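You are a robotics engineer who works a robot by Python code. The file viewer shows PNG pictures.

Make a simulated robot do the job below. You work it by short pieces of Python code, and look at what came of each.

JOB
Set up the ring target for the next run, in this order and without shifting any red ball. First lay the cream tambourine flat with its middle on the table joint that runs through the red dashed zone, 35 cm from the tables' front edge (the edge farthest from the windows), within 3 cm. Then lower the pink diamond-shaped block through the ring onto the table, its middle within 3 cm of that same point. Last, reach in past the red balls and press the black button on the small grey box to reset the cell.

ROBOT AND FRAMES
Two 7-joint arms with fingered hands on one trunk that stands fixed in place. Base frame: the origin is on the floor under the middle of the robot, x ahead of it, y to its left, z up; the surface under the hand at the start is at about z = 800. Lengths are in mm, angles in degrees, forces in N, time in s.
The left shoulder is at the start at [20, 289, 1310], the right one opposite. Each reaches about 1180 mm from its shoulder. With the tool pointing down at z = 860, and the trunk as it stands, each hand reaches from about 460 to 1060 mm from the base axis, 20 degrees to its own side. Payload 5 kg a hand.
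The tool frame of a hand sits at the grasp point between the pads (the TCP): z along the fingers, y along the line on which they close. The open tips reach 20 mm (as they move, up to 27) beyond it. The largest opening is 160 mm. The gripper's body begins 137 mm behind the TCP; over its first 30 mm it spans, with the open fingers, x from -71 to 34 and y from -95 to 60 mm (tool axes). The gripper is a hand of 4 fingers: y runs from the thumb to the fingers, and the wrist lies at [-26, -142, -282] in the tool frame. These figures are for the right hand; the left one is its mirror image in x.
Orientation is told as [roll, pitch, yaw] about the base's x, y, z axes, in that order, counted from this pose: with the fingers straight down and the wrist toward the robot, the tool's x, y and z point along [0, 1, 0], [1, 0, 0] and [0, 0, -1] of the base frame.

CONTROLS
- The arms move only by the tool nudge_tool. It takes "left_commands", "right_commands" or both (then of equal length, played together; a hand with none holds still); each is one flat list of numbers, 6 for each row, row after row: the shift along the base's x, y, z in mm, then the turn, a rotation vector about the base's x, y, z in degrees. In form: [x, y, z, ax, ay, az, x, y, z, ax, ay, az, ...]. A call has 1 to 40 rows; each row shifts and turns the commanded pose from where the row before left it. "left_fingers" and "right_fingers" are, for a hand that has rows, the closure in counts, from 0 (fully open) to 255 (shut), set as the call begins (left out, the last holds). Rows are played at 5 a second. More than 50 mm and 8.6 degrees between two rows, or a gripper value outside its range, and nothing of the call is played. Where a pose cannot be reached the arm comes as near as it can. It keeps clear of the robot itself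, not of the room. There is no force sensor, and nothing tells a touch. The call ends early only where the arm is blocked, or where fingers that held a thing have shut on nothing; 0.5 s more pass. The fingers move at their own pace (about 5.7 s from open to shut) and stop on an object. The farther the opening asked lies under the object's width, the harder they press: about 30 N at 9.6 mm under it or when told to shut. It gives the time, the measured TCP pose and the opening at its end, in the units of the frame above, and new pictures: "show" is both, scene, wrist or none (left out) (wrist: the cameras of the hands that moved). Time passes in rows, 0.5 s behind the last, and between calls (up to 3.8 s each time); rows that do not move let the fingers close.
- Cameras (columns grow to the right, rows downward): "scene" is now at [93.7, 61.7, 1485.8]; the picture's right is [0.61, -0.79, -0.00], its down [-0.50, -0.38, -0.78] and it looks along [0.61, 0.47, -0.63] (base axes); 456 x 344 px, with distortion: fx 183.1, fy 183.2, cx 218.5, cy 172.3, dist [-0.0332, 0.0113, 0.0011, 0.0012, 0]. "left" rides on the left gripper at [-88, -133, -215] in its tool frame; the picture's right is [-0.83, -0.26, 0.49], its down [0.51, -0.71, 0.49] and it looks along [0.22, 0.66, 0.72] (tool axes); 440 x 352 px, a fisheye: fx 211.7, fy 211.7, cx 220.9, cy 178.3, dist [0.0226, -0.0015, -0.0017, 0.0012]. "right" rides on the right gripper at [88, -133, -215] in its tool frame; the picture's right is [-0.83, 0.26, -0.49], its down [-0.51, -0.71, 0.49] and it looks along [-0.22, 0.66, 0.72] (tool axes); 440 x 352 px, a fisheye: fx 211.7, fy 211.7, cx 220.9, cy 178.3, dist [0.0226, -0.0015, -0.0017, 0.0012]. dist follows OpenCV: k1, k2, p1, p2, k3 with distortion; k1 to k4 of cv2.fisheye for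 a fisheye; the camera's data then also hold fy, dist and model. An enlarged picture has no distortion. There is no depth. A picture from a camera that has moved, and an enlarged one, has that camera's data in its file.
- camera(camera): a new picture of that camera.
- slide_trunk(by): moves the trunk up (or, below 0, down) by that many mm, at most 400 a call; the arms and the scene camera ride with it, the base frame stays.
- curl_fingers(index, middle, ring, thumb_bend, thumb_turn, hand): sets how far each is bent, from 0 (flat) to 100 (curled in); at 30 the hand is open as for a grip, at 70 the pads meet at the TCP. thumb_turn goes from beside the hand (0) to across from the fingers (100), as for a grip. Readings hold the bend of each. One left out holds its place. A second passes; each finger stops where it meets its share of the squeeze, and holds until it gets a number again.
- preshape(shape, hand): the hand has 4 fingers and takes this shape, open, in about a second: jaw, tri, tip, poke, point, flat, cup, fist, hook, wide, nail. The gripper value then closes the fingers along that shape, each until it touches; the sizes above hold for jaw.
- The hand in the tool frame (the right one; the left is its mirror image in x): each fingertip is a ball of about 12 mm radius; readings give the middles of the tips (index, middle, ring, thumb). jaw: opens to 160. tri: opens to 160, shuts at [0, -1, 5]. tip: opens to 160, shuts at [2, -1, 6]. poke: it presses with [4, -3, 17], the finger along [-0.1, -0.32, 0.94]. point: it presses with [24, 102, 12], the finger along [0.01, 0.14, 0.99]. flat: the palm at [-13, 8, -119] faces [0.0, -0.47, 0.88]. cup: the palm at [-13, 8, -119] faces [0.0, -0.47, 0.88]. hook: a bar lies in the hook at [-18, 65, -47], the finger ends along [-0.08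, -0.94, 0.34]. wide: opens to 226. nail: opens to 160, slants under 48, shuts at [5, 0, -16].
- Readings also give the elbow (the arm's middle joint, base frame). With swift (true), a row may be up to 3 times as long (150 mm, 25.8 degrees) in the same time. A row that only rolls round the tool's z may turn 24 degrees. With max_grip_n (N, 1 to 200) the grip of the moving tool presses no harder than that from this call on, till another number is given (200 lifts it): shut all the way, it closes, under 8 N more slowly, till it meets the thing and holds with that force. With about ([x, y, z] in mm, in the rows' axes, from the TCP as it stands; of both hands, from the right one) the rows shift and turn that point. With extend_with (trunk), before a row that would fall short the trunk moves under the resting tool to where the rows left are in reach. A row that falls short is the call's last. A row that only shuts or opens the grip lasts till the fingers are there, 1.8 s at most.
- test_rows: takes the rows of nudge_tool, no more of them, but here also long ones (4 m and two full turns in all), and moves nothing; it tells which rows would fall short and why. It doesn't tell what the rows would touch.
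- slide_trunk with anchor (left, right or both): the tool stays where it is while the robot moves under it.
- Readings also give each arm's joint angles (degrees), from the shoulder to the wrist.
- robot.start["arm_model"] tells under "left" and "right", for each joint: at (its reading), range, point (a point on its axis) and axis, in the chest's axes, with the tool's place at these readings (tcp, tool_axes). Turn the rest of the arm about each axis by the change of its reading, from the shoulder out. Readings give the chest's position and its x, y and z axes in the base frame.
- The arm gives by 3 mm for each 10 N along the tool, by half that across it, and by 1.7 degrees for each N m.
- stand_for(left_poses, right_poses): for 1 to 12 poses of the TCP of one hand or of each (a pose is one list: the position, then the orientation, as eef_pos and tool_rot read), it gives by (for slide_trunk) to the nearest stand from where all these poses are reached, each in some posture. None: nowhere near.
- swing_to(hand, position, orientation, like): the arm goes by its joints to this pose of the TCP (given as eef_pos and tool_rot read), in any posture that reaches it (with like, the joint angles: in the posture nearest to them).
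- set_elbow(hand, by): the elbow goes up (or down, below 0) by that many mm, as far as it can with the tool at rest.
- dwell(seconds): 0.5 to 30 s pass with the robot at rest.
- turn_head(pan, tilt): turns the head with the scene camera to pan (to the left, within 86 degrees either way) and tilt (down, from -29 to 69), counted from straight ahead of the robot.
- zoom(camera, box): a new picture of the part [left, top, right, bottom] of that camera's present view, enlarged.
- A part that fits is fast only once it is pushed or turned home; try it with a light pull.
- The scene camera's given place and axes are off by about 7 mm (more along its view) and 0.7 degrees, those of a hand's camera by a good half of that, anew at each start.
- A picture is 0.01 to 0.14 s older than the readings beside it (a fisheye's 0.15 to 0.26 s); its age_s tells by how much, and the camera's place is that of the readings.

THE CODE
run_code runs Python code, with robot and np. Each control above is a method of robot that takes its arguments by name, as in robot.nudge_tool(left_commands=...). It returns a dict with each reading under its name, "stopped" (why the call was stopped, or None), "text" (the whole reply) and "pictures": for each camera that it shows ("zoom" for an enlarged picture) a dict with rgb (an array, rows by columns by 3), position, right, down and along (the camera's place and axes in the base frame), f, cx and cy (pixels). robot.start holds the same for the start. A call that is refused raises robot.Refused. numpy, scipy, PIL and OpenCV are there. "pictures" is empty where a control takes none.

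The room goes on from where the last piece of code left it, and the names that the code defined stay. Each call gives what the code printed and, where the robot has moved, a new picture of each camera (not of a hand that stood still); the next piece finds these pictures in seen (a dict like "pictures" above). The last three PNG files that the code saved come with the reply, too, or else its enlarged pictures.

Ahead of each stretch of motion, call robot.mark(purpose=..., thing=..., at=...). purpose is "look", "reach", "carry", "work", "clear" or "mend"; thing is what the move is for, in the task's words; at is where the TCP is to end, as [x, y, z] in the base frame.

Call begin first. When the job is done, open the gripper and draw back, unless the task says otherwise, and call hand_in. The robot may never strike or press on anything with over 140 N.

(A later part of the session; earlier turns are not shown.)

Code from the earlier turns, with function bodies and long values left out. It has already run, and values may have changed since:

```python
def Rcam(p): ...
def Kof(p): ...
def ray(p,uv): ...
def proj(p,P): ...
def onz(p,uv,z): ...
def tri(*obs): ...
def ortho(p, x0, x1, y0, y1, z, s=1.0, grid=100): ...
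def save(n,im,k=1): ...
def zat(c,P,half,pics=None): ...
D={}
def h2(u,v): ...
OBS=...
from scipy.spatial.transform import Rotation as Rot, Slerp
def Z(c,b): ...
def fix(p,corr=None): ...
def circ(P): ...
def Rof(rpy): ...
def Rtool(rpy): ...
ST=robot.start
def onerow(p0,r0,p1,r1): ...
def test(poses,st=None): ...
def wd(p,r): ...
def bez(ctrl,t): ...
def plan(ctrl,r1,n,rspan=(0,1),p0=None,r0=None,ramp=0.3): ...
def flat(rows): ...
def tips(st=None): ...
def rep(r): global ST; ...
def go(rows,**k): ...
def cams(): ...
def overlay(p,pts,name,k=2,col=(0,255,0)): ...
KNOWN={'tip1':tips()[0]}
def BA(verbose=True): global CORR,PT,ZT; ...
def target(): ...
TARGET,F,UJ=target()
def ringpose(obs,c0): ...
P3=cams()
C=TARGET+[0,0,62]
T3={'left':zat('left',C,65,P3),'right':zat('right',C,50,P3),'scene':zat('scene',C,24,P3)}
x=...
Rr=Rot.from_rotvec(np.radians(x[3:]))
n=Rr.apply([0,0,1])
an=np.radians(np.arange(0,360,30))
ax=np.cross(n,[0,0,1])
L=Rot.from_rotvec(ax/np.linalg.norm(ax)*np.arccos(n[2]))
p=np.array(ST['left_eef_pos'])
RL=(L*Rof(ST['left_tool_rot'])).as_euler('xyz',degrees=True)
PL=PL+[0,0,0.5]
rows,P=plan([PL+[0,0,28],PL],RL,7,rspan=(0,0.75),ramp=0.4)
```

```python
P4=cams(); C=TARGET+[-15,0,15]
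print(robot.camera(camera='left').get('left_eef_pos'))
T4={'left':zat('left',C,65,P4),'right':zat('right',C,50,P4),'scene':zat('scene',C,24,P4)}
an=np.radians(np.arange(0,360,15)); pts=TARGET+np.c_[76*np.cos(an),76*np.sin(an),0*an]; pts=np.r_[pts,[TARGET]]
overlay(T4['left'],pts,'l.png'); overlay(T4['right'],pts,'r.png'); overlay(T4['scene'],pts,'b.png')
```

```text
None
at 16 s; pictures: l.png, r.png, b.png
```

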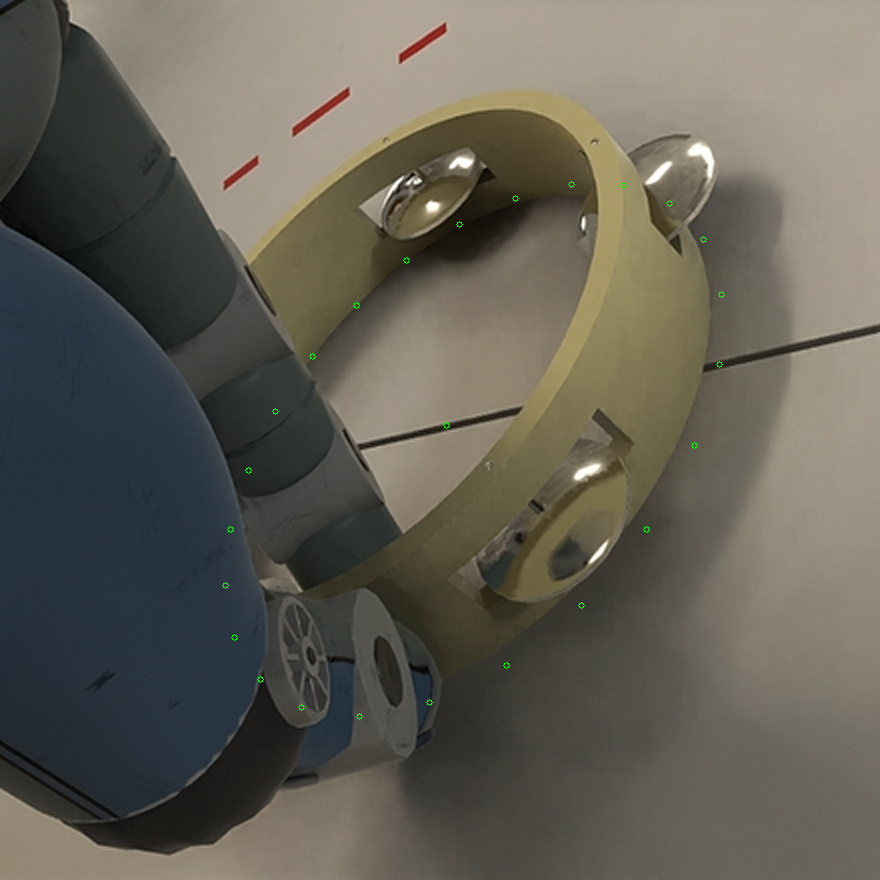

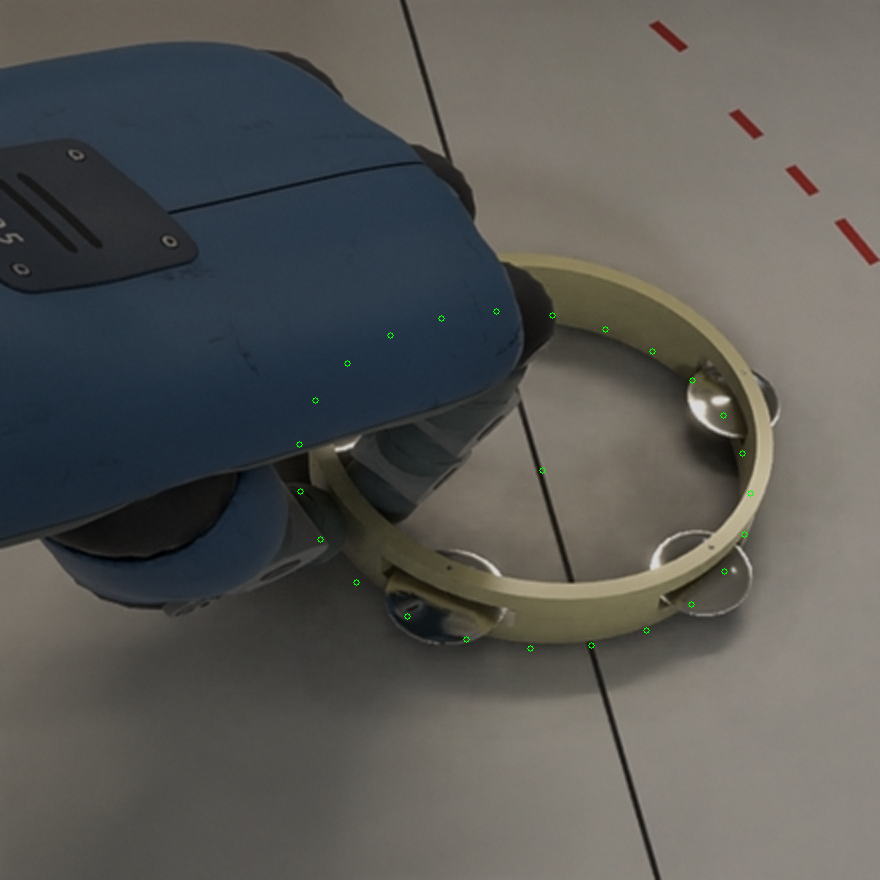

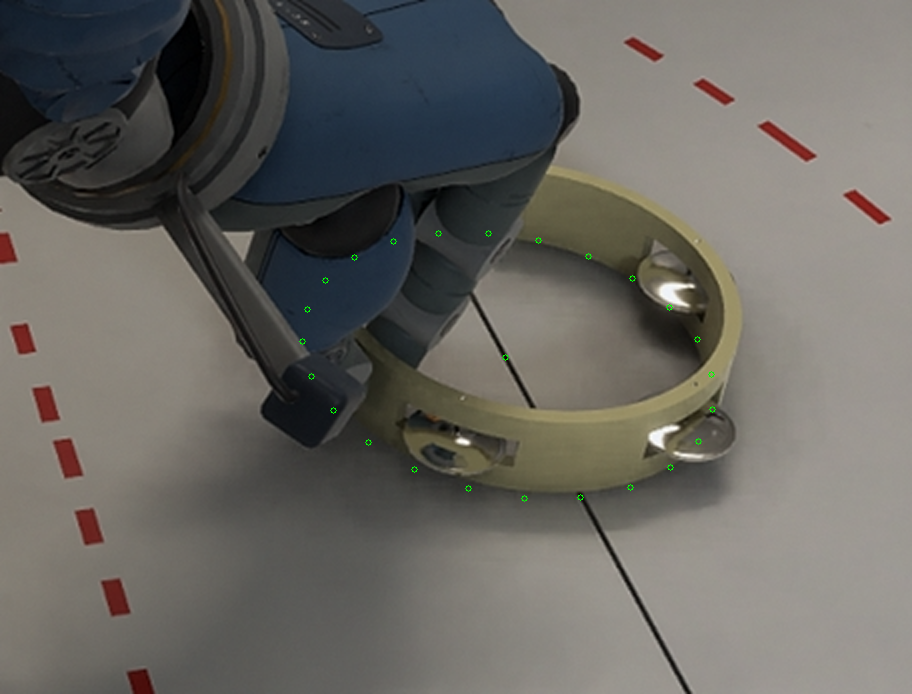

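```python
x=ringpose([('B',T4['left'],(489,466)),('C',T4['left'],(594,141)),('D',T4['left'],(386,140)),('B',T4['right'],(450,568)),('C',T4['right'],(711,547)),('D',T4['right'],(744,373)),('B',T4['scene'],(462,398)),('C',T4['scene'],(696,384)),('D',T4['scene'],(696,241))],TARGET)
dd=np.array([PT[k] for k in ('d1','d2','d3','d4')]); DC=dd.mean(0); v=(dd[1]-dd[2])+(dd[0]-dd[3]); yawB=np.degrees(np.arctan2(v[1],v[0]))-90; print(DC,yawB)
RB=[0,0,yawB]
p=np.array(ST['left_eef_pos']); pre=np.r_[DC[:2],910]
r1,P1_=plan([p+[0,0,150],p+[0,0,190],pre+[20,-8,110],pre],RB,19,rspan=(0.1,0.9)); print(P1_.round())
t=robot.test_rows(left_commands=flat(r1))['text']; print(t)
if t.startswith('every'):
    robot.mark(purpose='clear',thing='cream tambourine',at=[float(v) for v in p])
    go(np.zeros((1,6)),left_fingers=186)
```

```text
ring [ 8.749e+02  2.955e+02  8.027e+02  6.000e-01 -1.000e-01 -1.250e+01] rms 0.32
[339.98093599 496.05417855 849.34471775] -33.498106527875514
[[811. 330. 825.]
 [811. 330. 829.]
 [811. 330. 842.]
 [810. 330. 862.]
 [808. 331. 891.]
 [796. 335. 926.]
 [765. 346. 958.]
 [724. 360. 976.]
 [681. 376. 986.]
 [636. 391. 991.]
 [591. 407. 992.]
 [547. 423. 990.]
 [502. 438. 986.]
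 [458. 454. 979.]
 [416. 469. 968.]
 [383. 480. 955.]
 [360. 489. 940.]
 [346. 494. 925.]
 [341. 496. 914.]
 [340. 496. 910.]]
every row is in reach
left fingertips at the last pose, as now bent (base frame): [[348.0, 486.0, 900.0], [346.0, 510.0, 998.0], [360.0, 537.0, 1010.0], [331.0, 504.0, 902.0]]
t 18.7 stopped None
  left_eef_pos [813.4, 329.5, 831.4]
  left_tool_rot [8.8, -12.6, -15.3]
  left_grip_width 43.7
  left_bend [58.0, 93.0, 95.0, 60.0, 100.0]
  left_fingertips [[-1.0, 34.5, 6.4], [16.1, -5.5, -73.5], [45.1, -10.5, -87.2], [0.3, -37.2, 6.1]]
  left_joint angles [111.0, -9.3, -19.6, 94.6, -27.7, 39.3, 25.1]
  left_elbow [442.2, 229.1, 1437.1]
  right_eef_pos [713.5, 72.7, 1065.1]
  chest position [10.2, 0.7, 1308.9]
  tips base [[847.2, 320.2, 832.6], [793.7, 339.7, 903.5], [792.2, 367.7, 919.9], [780.0, 339.9, 817.4]]
at 19 s; pictures: scene, left
```

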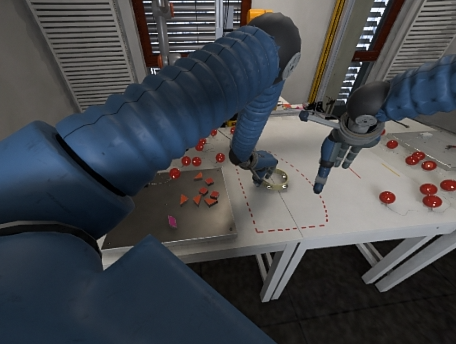

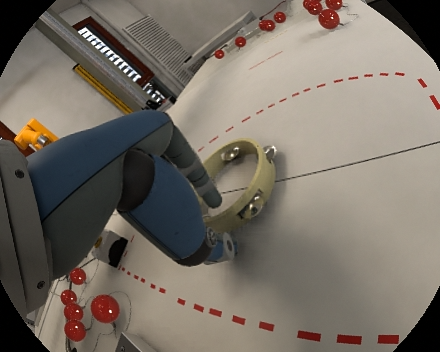

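```python
robot.mark(purpose='reach',thing='pink diamond-shaped block',at=[float(DC[0]),float(DC[1]),851.])
p=np.array(ST['left_eef_pos']); pre=np.r_[DC[:2],912]
r1,_=plan([p+[0,0,160],p+[0,0,195],pre+[20,-8,110],pre],RB,19,rspan=(0.1,0.9))
go(r1)
```

```text
t 22.9 stopped None
  left_eef_pos [337.7, 496.5, 902.3]
  left_tool_rot [-0.2, -0.7, -33.4]
  left_grip_width 45.0
  left_bend [58.0, 93.0, 95.0, 59.0, 100.0]
  left_fingertips [[-1.5, 33.9, 5.8], [16.0, -5.1, -73.9], [45.1, -10.5, -87.2], [0.0, -35.4, 5.2]]
  left_joint angles [135.9, 24.3, -48.1, 136.0, -83.4, 56.8, -0.5]
  left_elbow [312.7, 497.3, 1579.7]
  right_eef_pos [713.9, 73.0, 1064.8]
  chest position [8.4, 4.1, 1308.8]
  tips base [[365.2, 476.5, 896.9], [341.6, 513.4, 976.1], [353.0, 540.8, 989.2], [308.2, 515.9, 896.7]]
at 23 s; pictures: scene, left
```

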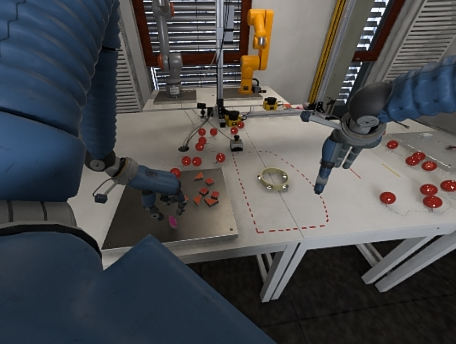

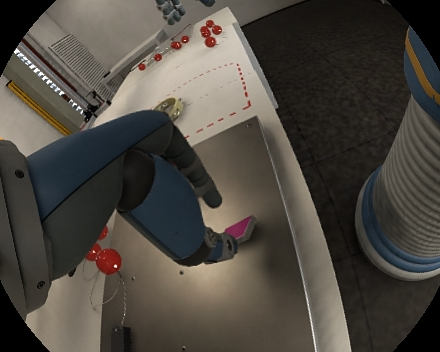

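```python
P5=cams()
D5={'left':zat('left',DC+[5,-5,12],45,P5),'scene':zat('scene',DC+[0,0,25],22,P5)}
T5=zat('right',TARGET+[0,0,15],50,P5)
pts=list(dd)+list(dd-[0,0,20])+list(tips()[[0,3]])
overlay(D5['left'],pts,'l.png'); overlay(D5['scene'],pts,'b.png'); overlay(T5,[TARGET],'r.png')
```

```text
at 23 s; pictures: l.png, b.png, r.png
```

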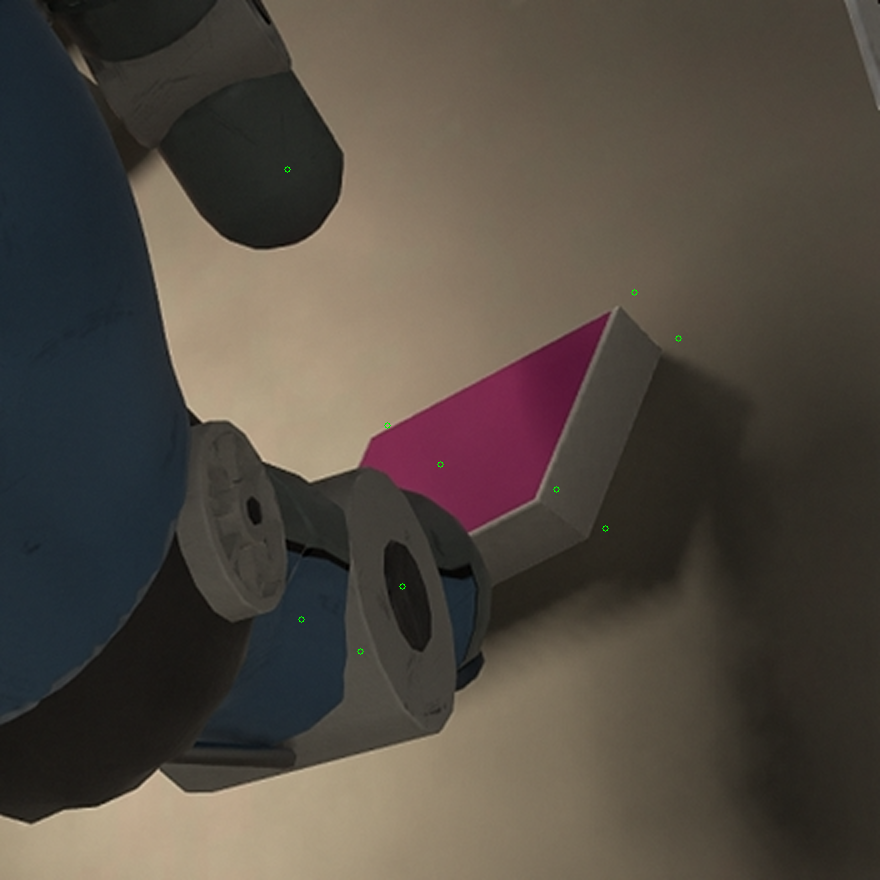

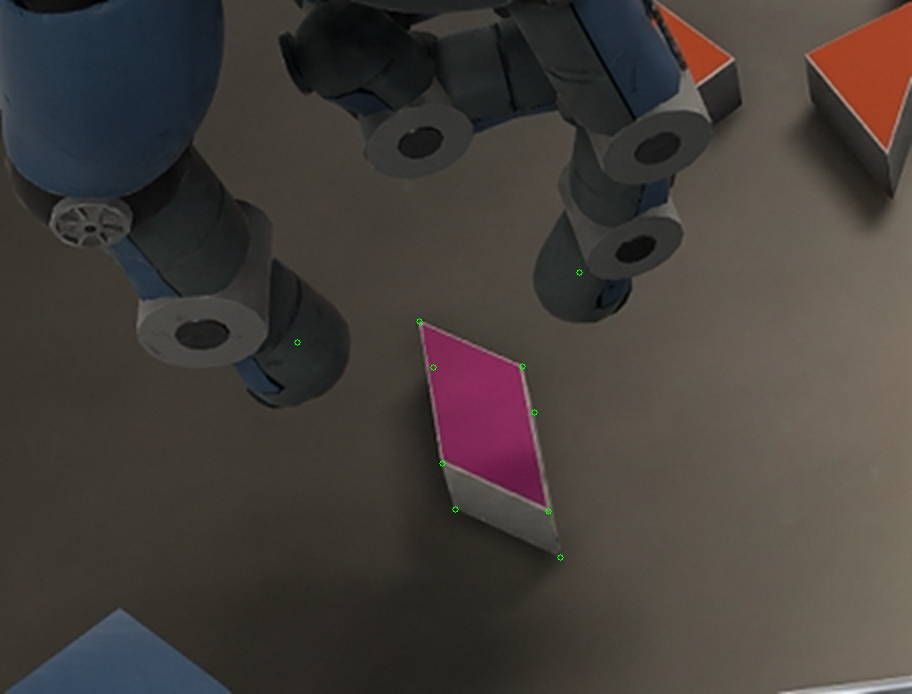

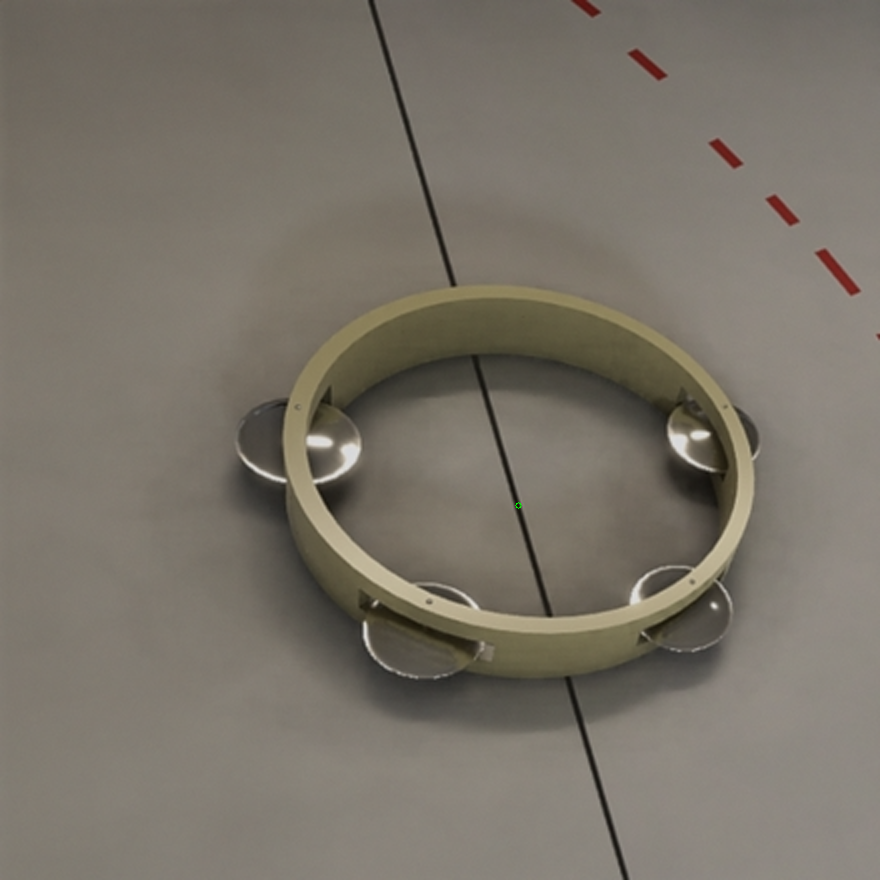

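```python
for n,uv in (('d2',(370,437)),('d3',(619,305)),('d4',(541,501))): OBS[n].append((D5['left'],h2(*uv)))
for n,uv in (('d1',(419,321)),('d2',(524,366)),('d3',(549,511)),('d4',(442,463))): OBS[n].append((D5['scene'],h2(*uv)))
OBS['tip2']=[(D5['left'],h2(270,175)),(D5['scene'],h2(582,276))]; KNOWN['tip2']=tips()[0]
OBS['tip3']=[(D5['scene'],h2(296,350))]; KNOWN['tip3']=tips()[3]
OBS['dbot3']=[(D5['left'],h2(662,349)),(D5['scene'],h2(560,556)),(D['scene'],h2(568,507))]
OBS['dbot4']=[(D5['left'],h2(588,538)),(D5['scene'],h2(455,509)),(D['scene'],h2(453,456))]
for tag,TT,dat in (('3',T3,{'B':[(564,496),(437,642),(457,429)],'C':[(672,162),(713,638),(692,436)],'D':[(464,161),(746,462),(692,300)]}),('4',T4,{'B':[(489,466),(450,568),(462,398)],'C':[(594,141),(711,547),(696,384)],'D':[(386,140),(744,373),(696,241)]})):
    for k,v in dat.items(): OBS['q'+k+tag]=[(TT[c],h2(*uv)) for c,uv in zip(('left','right','scene'),v)]
BA()
TARGET,F,UJ=target(); print('target',TARGET)
print('ring',circ([onz(fix(T5),h2(*uv),ZT+33.6) for uv in [(298,407),(429,602),(692,582),(725,407)]]))
dd=np.array([PT[k] for k in ('d1','d2','d3','d4')]); DC=dd.mean(0); v=(dd[1]-dd[2])+(dd[0]-dd[3]); yawB=np.degrees(np.arctan2(v[1],v[0]))-90; print(DC,yawB)
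```

```text
cost 27.097035789719293 ZT 798.6319427754455 1.2468501604508224
{'scene': array([ 0.13, -0.39,  0.25, -0.28,  4.97, 19.25]), 'right': array([ 0.3 , -0.19,  0.13, -0.09, -1.87,  4.26]), 'left': array([ 0.02, -0.01, -0.36,  1.24,  3.42, -2.88])}
pinA [1024.8  400.9  832.6] [1.6 1.  1.5]
pinB [1002.2  320.8  832.3] [1.4 0.8 1.5]
pinC [1070.6  271.7  831.7] [1.7 0.9 1.6]
pinD [1139.1  318.2  832.4] [2.  0.9 1.6]
dashin [1099.4  334.5  798.6] [1.5 0.9 1.3]
dashout [1046.9  218.3  798.5] [1.5 0.9 1.3]
dashtop [1133.   460.3  798.6] [1.6 1.1 1.3]
dashtop2 [1102.4  491.4  798.7] [1.6 1.  1.3]
scr1 [988.2 643.2 858.7] [1.3 1.1 1.3]
scr2 [1031.4  598.7  858.8] [1.3 1.1 1.3]
scr3 [1027.   680.9  859.1] [1.3 1.2 1.4]
dashc [970.1 629.4 798.6] [1.2 1.  1.3]
dashc2 [1024.7  572.8  798.6] [1.3 1.  1.3]
btn [1028.9  639.   896.5] [2.9 1.9 2.2]
d1 [351.2 533.5 848.9] [1.  0.7 1.5]
d2 [358.1 500.5 848.6] [1.  0.7 1.4]
d3 [331.7 461.  849.3] [1.  0.7 1.3]
d4 [325.1 493.8 848.6] [1.  0.7 1.4]
dashE1 [581.3 164.  798.7] [1.2 0.8 1.3]
dashE2 [649.4  90.1 798.7] [1.3 0.9 1.3]
dashE3 [573.2 242.8 798.7] [1.1 0.8 1.3]
dashE4 [621.2 292.  798.9] [1.1 0.8 1.3]
dashJL [624.6  46.4 798.5] [1.3 0.9 1.3]
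dashJR [629.4  48.1 798.5] [1.3 0.9 1.3]
scr4 [1071.1  636.6  858.7] [1.9 2.  1.7]
tip1 [1033.4  348.5  884.9] [0.7 0.7 0.7]
tip2 [365.9 476.8 897.3] [0.7 0.6 0.7]
tip3 [308.1 515.8 896.6] [0.7 0.8 0.8]
dbot3 [331.6 461.2 830.1] [1.  0.7 1.5]
dbot4 [325.  493.9 829.4] [1.  0.7 1.6]
qB3 [796.2 276.7 884.3] [1.8 0.9 2.1]
qC3 [850.7 214.5 876.2] [1.8 0.8 1.9]
qD3 [929.3 243.8 872.1] [2.1 0.9 1.9]
qB4 [803.8 286.3 834.8] [2.1 0.9 2. ]
qC4 [859.1 224.3 834.9] [2.1 0.9 1.8]
qD4 [936.6 254.3 835. ] [2.4 0.9 1.8]
target [873.89839626 295.30982057 798.63194278]
ring (array([877.99400203, 294.22115261]), np.float64(72.401661408796), array([-0.1,  0.1, -0.1,  0.1]))
[341.54471366 497.21081771 848.85151301] -33.59336009790941
at 23 s; pictures: none, as the robot has not moved
```

```python
RB=[0,0,yawB]
GB=np.r_[DC[:2],844.3]-Rtool(RB)@[-1,-0.8,5.7]; print(GB)
robot.mark(purpose='reach',thing='pink diamond-shaped block',at=[float(v) for v in GB])
rows,_=plan([GB+[0,0,30],GB],RB,6,rspan=(0,0.6),ramp=0.4)
go(rows)
go(np.zeros((1,6)),left_fingers=255,max_grip_n=15)
```

```text
[342.76439697 497.60116706 850.        ]
t 24.6 stopped None
  left_eef_pos [342.3, 497.4, 851.1]
  left_tool_rot [0.4, 0.2, -34.0]
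  left_grip_width 45.4
  left_bend [58.0, 93.0, 95.0, 59.0, 100.0]
  left_fingertips [[-1.5, 33.9, 5.8], [16.0, -5.1, -73.9], [45.1, -10.5, -87.2], [0.0, -35.4, 5.2]]
  left_joint angles [129.3, 28.1, -42.4, 132.8, -77.7, 55.5, -5.8]
  left_elbow [333.1, 521.0, 1531.1]
  right_eef_pos [713.8, 72.7, 1064.9]
  chest position [8.0, 3.6, 1308.8]
  tips base [[369.6, 477.2, 845.2], [346.9, 512.9, 925.1], [358.7, 540.0, 938.6], [313.0, 517.2, 846.0]]
t 26.6 stopped None
  left_eef_pos [343.7, 496.5, 851.2]
  left_tool_rot [0.4, -0.3, -33.8]
  left_grip_width 20.4
  left_bend [65.0, 97.0, 99.0, 65.0, 100.0]
  left_fingertips [[-3.1, 21.5, 6.5], [16.0, -6.1, -85.1], [44.7, -10.4, -97.4], [0.7, -24.1, 4.1]]
  left_joint angles [129.3, 28.4, -42.3, 132.8, -77.7, 55.9, -6.1]
  left_elbow [328.2, 523.2, 1534.7]
  right_eef_pos [713.7, 73.1, 1064.9]
  chest position [8.3, 3.6, 1308.8]
  tips base [[359.9, 482.0, 844.8], [346.8, 512.9, 936.4], [359.1, 539.1, 948.9], [324.1, 510.5, 847.0]]
at 27 s; pictures: scene, left
```

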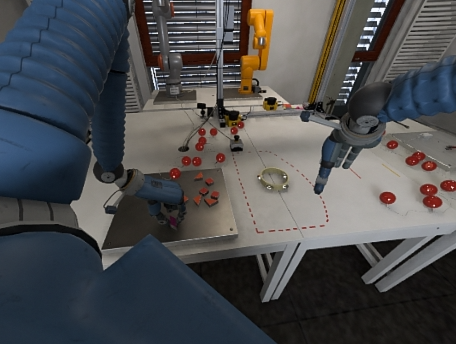

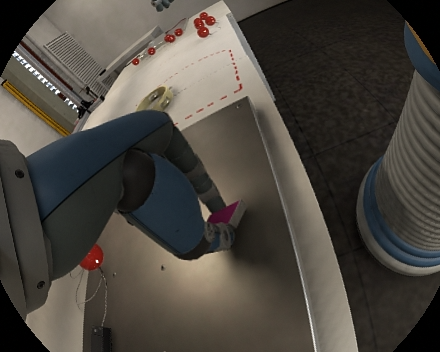

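```python
P6=cams()
D6={'left':zat('left',DC,36,P6),'scene':zat('scene',DC+[0,0,10],16,P6)}
pts=list(dd)+list(dd-[0,0,19.3])+list(tips()[[0,3]])
overlay(D6['left'],pts,'l.png'); overlay(D6['scene'],pts,'b.png')
```

```text
at 27 s; pictures: l.png, b.png
```

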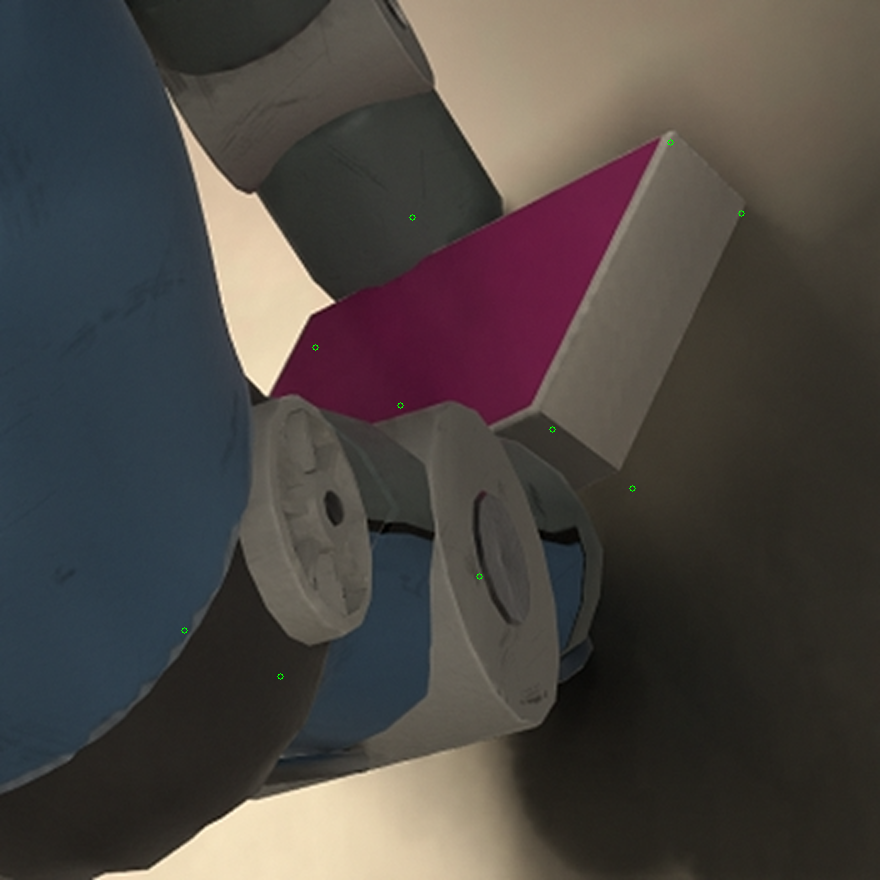

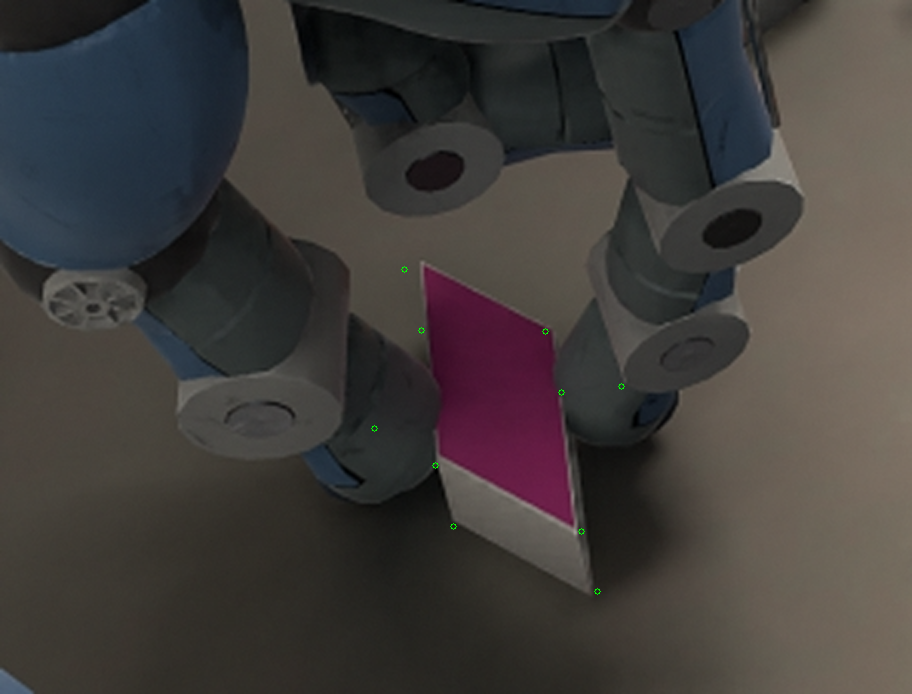

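```python
p=np.array(ST['left_eef_pos']); PB=np.array([875.3,294.8,821.5]); ST6=ST
robot.mark(purpose='carry',thing='pink diamond-shaped block',at=[float(v) for v in PB])
pre=PB+[0,0,62]
r1,P=plan([p+[0,0,120],p+[0,0,150],pre+[-40,15,110],pre+[0,0,90],pre],RB,24,ramp=0.4); print(P.round())
t=robot.test_rows(left_commands=flat(r1))['text']; print(t)
if t.startswith('every'): go(r1)
```

```text
[[344. 496. 851.]
 [344. 496. 854.]
 [344. 496. 861.]
 [344. 496. 874.]
 [345. 496. 891.]
 [351. 494. 912.]
 [366. 488. 934.]
 [392. 478. 951.]
 [425. 466. 963.]
 [464. 451. 971.]
 [507. 434. 977.]
 [552. 417. 980.]
 [597. 401. 981.]
 [641. 384. 981.]
 [686. 367. 979.]
 [730. 350. 975.]
 [769. 335. 969.]
 [803. 322. 962.]
 [832. 311. 952.]
 [854. 303. 938.]
 [868. 298. 922.]
 [874. 295. 906.]
 [875. 295. 893.]
 [875. 295. 886.]
 [875. 295. 884.]]
every row is in reach
left fingertips at the last pose, as now bent (base frame): [[890.0, 282.0, 875.0], [878.0, 312.0, 966.0], [891.0, 339.0, 978.0], [855.0, 309.0, 878.0]]
t 32.0 stopped None
  left_eef_pos [874.5, 294.9, 880.3]
  left_tool_rot [-0.1, 0.4, -33.6]
  left_grip_width 20.4
  left_bend [65.0, 100.0, 100.0, 65.0, 100.0]
  left_fingertips [[-3.1, 21.5, 6.5], [15.1, -3.8, -92.0], [45.0, -7.0, -103.6], [-1.3, -22.6, 4.3]]
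  left_joint angles [108.2, -4.9, -23.9, 65.5, -95.6, 40.9, 82.5]
  left_elbow [452.8, 264.0, 1419.6]
  right_eef_pos [713.9, 72.9, 1064.9]
  chest position [12.3, 1.8, 1308.4]
  tips base [[890.6, 280.4, 873.7], [880.3, 309.4, 972.3], [894.3, 336.0, 983.9], [854.9, 306.3, 876.2]]
at 32 s; pictures: scene, left
```

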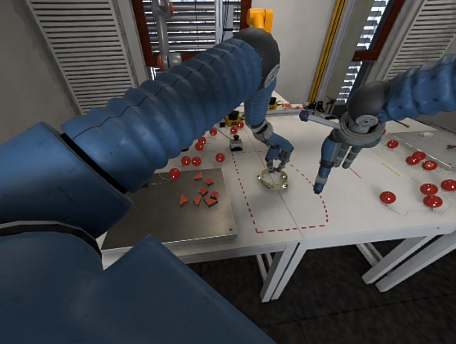

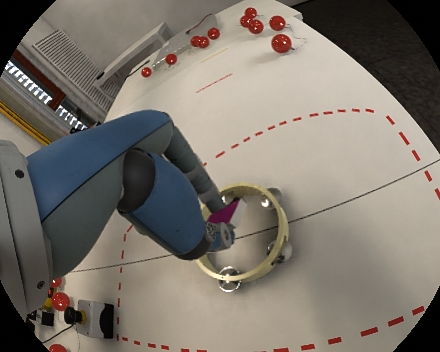

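```python
P7=cams(); C=np.array(ST['left_eef_pos'])+[0,0,-5]
D7={'left':zat('left',C,36,P7),'scene':zat('scene',C-[0,0,20],20,P7),'right':zat('right',C-[0,0,20],45,P7)}
B7=zat('left',[1025,635,865],34,P7)
overlay(D7['left'],[TARGET],'l.png'); overlay(D7['scene'],[TARGET],'b.png'); overlay(D7['right'],[TARGET],'r.png')
```

```text
at 32 s; pictures: l.png, b.png, r.png
```

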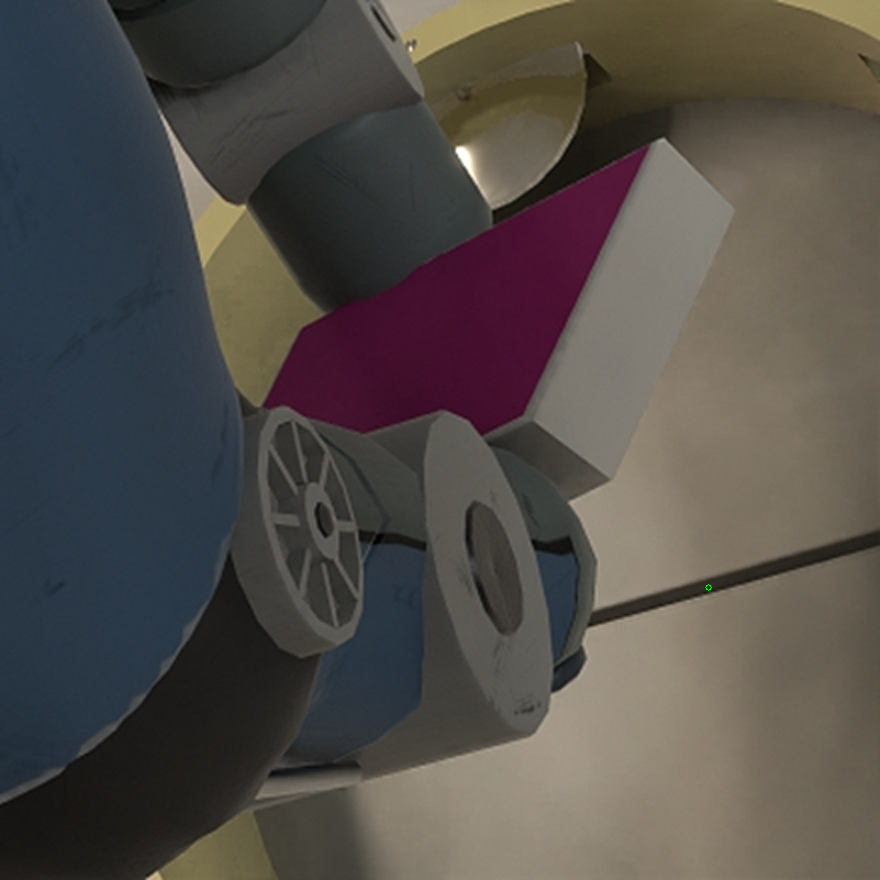

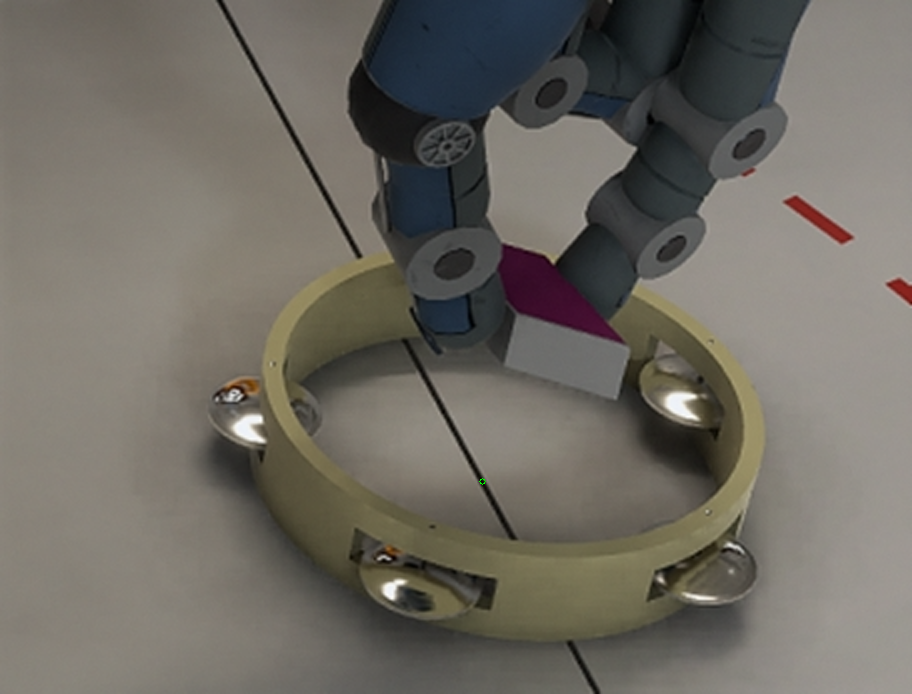

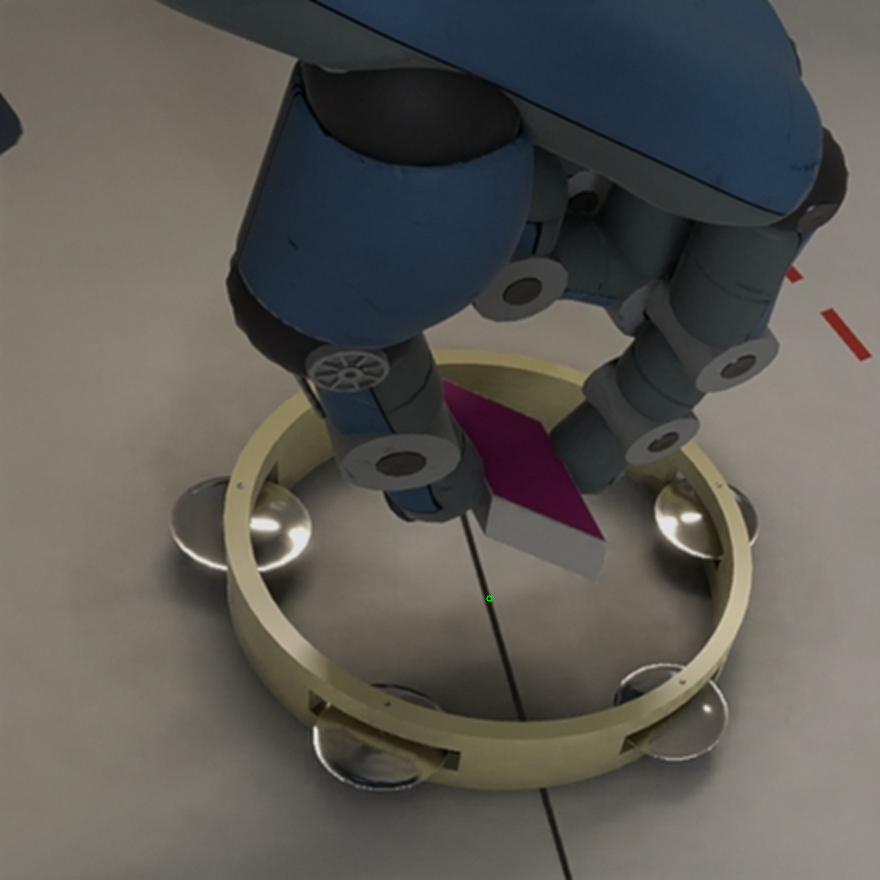

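```python
PB=np.array([876.3,294.5,820.3])
robot.mark(purpose='carry',thing='pink diamond-shaped block',at=[float(v) for v in PB])
rows,_=plan([PB+[0,0,30],PB],RB,8,ramp=0.45)
go(rows)
P8=cams(); C=TARGET+[0,0,15]
D8={'left':zat('left',C,40,P8),'scene':zat('scene',C,20,P8)}
overlay(D8['left'],[TARGET],'l.png'); overlay(D8['scene'],[TARGET],'b.png'); overlay(B7,[PT[k] for k in ('btn','scr1','scr2','scr3','scr4','dashc','dashc2')],'r.png')
```

```text
t 33.9 stopped None
  left_eef_pos [875.4, 295.8, 822.8]
  left_tool_rot [0.1, -0.1, -33.7]
  left_grip_width 20.4
  left_bend [65.0, 100.0, 100.0, 65.0, 100.0]
  left_fingertips [[-3.1, 21.5, 6.5], [15.1, -3.8, -92.0], [45.0, -7.0, -103.6], [-1.3, -22.6, 4.3]]
  left_joint angles [102.4, -3.5, -22.6, 61.5, -92.7, 38.9, 79.1]
  left_elbow [466.9, 272.6, 1373.6]
  right_eef_pos [713.8, 72.9, 1065.0]
  chest position [12.3, 1.9, 1308.4]
  tips base [[891.6, 281.3, 816.3], [880.4, 310.4, 914.8], [894.3, 337.1, 926.5], [855.9, 307.3, 818.5]]
at 34 s; pictures: scene, left, l.png, b.png, r.png
```

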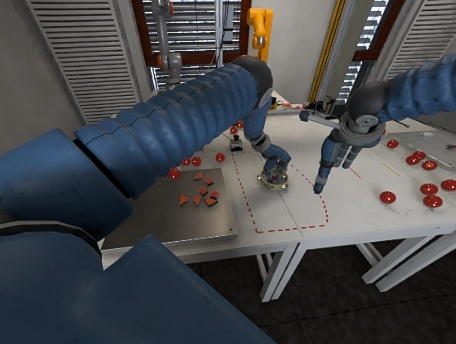

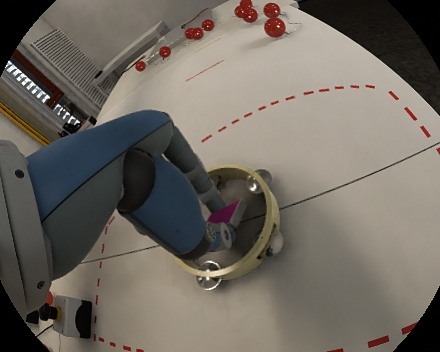

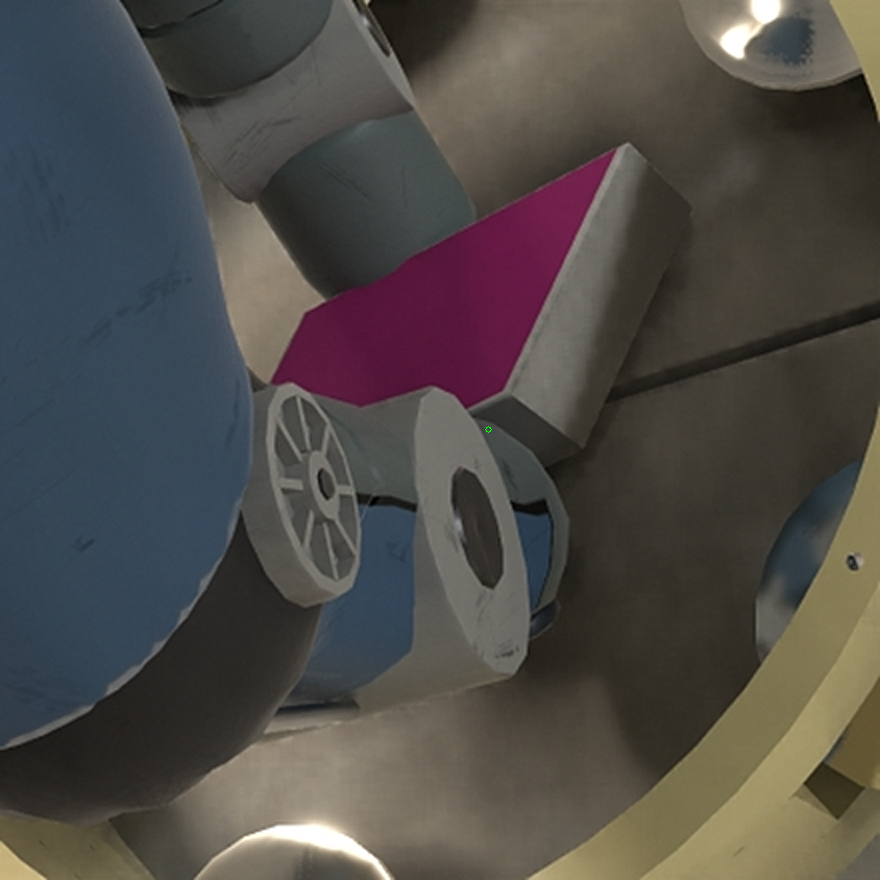

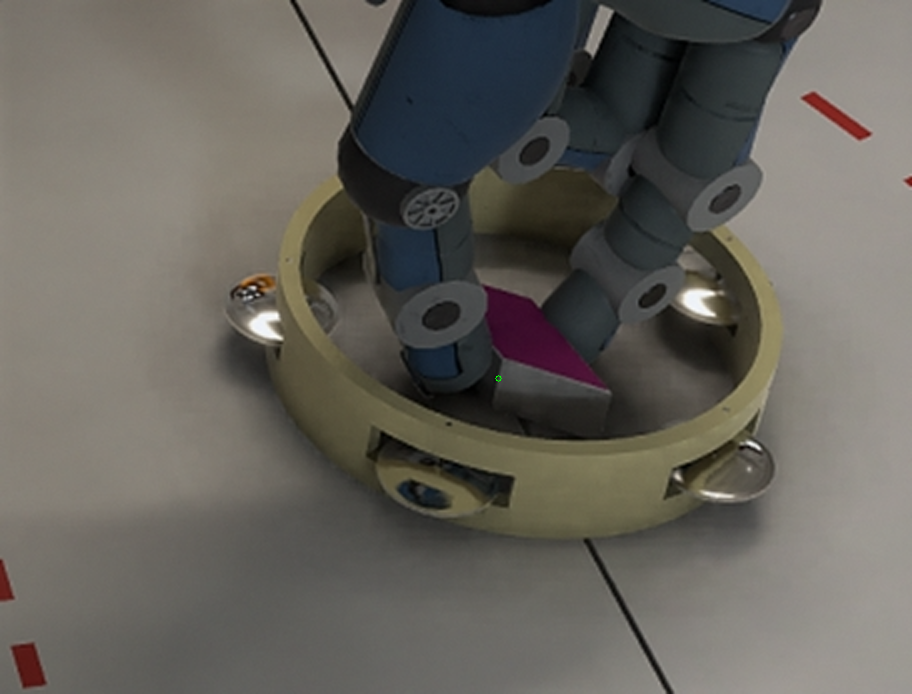

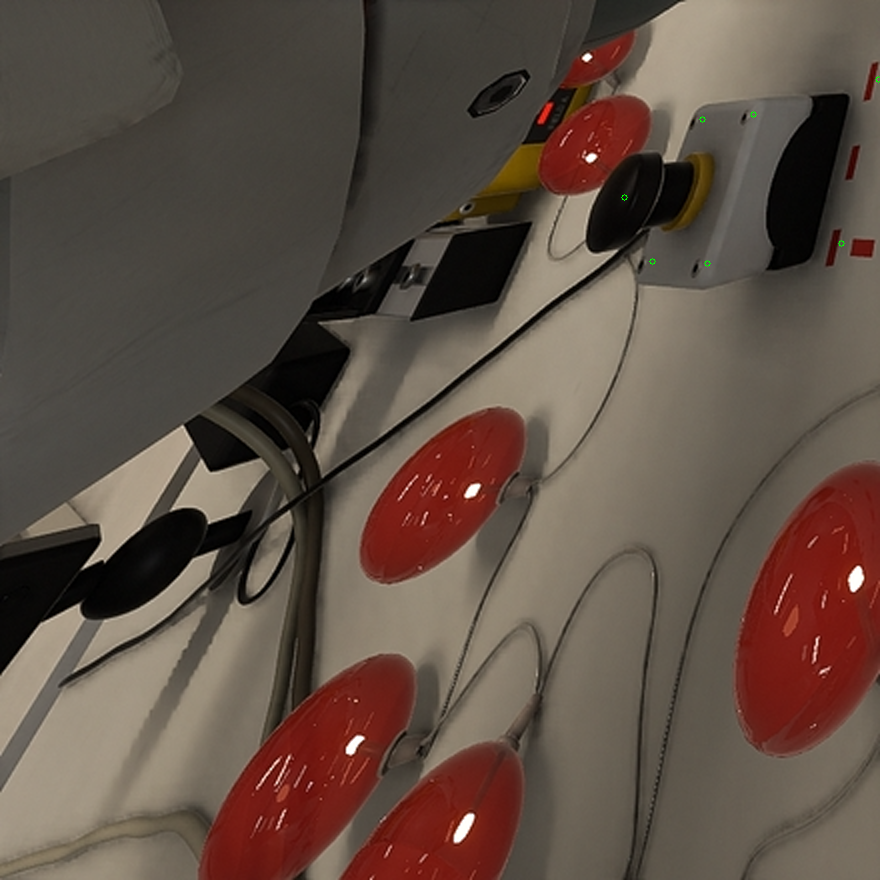

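```python
BT=np.r_[np.mean([PT['scr%d'%i][:2] for i in (1,2,3,4)],0),897.5]; print(BT)
RP=[0,0,18]; TP=BT-Rtool(RP)@[-24,102,12]; pre=TP+[0,0,48]; print(TP,wd(TP-[0,0,12],RP))
p=np.array(ST['left_eef_pos'])
r1,P=plan([p+[0,0,130],p+[0,0,170],pre+[-15,-100,50],pre],RP,16,rspan=(0.18,1.0),ramp=0.35); print(P.round())
t=robot.test_rows(left_commands=flat(r1)+[0,0,-62,0,0,0])['text']; print(t)
if t.startswith('every'):
    robot.mark(purpose='clear',thing='pink diamond-shaped block',at=[float(v) for v in p])
    go(np.zeros((1,6)),left_fingers=198)
    robot.mark(purpose='reach',thing='black button on the small grey box',at=[float(v) for v in pre])
    go(r1)
    rep(robot.preshape(shape='point',hand='left'))
```

```text
[1029.4400416   639.87295511  897.5       ]
[925.01586908 631.17857808 909.5       ] (array([ 782.,  612., 1180.]), 838)
[[875. 296. 823.]
 [875. 296. 827.]
 [875. 296. 838.]
 [875. 296. 858.]
 [876. 298. 885.]
 [877. 306. 918.]
 [881. 332. 952.]
 [886. 370. 972.]
 [892. 411. 982.]
 [899. 454. 986.]
 [905. 497. 985.]
 [911. 539. 982.]
 [916. 573. 976.]
 [920. 599. 970.]
 [923. 617. 964.]
 [924. 628. 959.]
 [925. 631. 958.]]
every row is in reach
left fingertips at the last pose, as now bent (base frame): [[946.0, 635.0, 888.0], [917.0, 644.0, 986.0], [905.0, 672.0, 998.0], [904.0, 623.0, 890.0]]
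t 36.2 stopped None
  left_eef_pos [876.6, 296.6, 822.2]
  left_tool_rot [0.0, -0.2, -33.6]
  left_grip_width 34.9
  left_bend [60.0, 93.0, 95.0, 61.0, 100.0]
  left_fingertips [[-0.6, 30.0, 6.7], [16.2, -6.3, -73.6], [44.6, -10.6, -86.3], [0.4, -31.6, 4.3]]
  left_joint angles [102.6, -3.4, -22.4, 61.8, -92.4, 38.7, 78.6]
  left_elbow [463.6, 274.9, 1376.2]
  right_eef_pos [713.9, 72.9, 1064.9]
  chest position [12.2, 1.8, 1308.4]
  tips base [[901.3, 279.5, 815.6], [880.1, 313.7, 895.8], [892.2, 339.8, 908.5], [850.5, 314.4, 817.8]]
t 39.8 stopped None
  left_eef_pos [923.5, 631.3, 955.5]
  left_tool_rot [-0.3, 0.3, 17.9]
  left_grip_width 38.0
  left_bend [61.0, 93.0, 95.0, 61.0, 100.0]
  left_fingertips [[-8.1, 30.2, 6.9], [20.0, -5.5, -72.9], [44.6, -10.6, -86.3], [0.4, -31.6, 4.3]]
  left_joint angles [100.8, 6.7, -49.6, 46.3, -104.6, 37.6, 141.3]
  left_elbow [457.5, 364.8, 1371.5]
  right_eef_pos [713.9, 72.8, 1065.0]
  chest position [12.0, 4.4, 1308.4]
  tips base [[954.7, 632.8, 948.5], [912.4, 649.1, 1028.3], [900.0, 671.1, 1041.6], [893.3, 621.9, 951.4]]
t 41.4 stopped None
  left_eef_pos [923.3, 631.3, 955.8]
  left_tool_rot [-0.1, 0.2, 18.0]
  left_grip_width 0.1
  left_bend [27.0, 99.0, 96.0, 97.0, 61.0]
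  left_fingertips [[-24.5, 103.1, -1.5], [17.7, -10.0, -86.6], [43.3, -17.2, -90.1], [-31.6, 53.4, -43.6]]
  left_joint angles [100.8, 6.5, -49.6, 46.6, -104.6, 37.4, 141.2]
  left_elbow [457.0, 366.3, 1373.9]
  right_eef_pos [713.8, 73.0, 1065.0]
  chest position [11.9, 4.4, 1308.4]
  tips base [[1028.9, 639.9, 957.0], [908.6, 645.3, 1042.4], [893.8, 667.4, 1045.9], [984.0, 617.9, 999.3]]
at 41 s; pictures: scene, left
```

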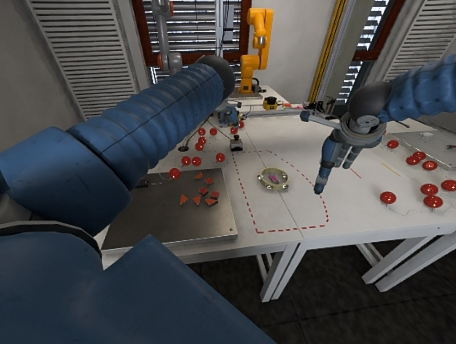

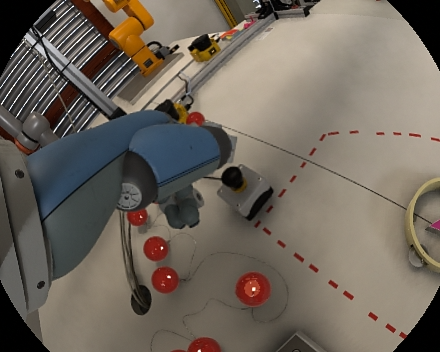

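```python
P9=cams()
T9=zat('right',TARGET+[0,0,15],45,P9); overlay(T9,[TARGET,TARGET+[0,0,19.5]],'r.png')
B9={'right':zat('right',BT+[0,0,15],26,P9),'scene':zat('scene',BT+[0,0,15],20,P9),'left':zat('left',BT,35,P9)}
pts=[BT,tips()[0],tips()[0]-[0,0,12]]+[PT['scr%d'%i] for i in (1,2,3,4)]
overlay(B9['right'],pts,'l.png'); overlay(B9['scene'],pts,'b.png')
```

```text
at 41 s; pictures: r.png, l.png, b.png
```

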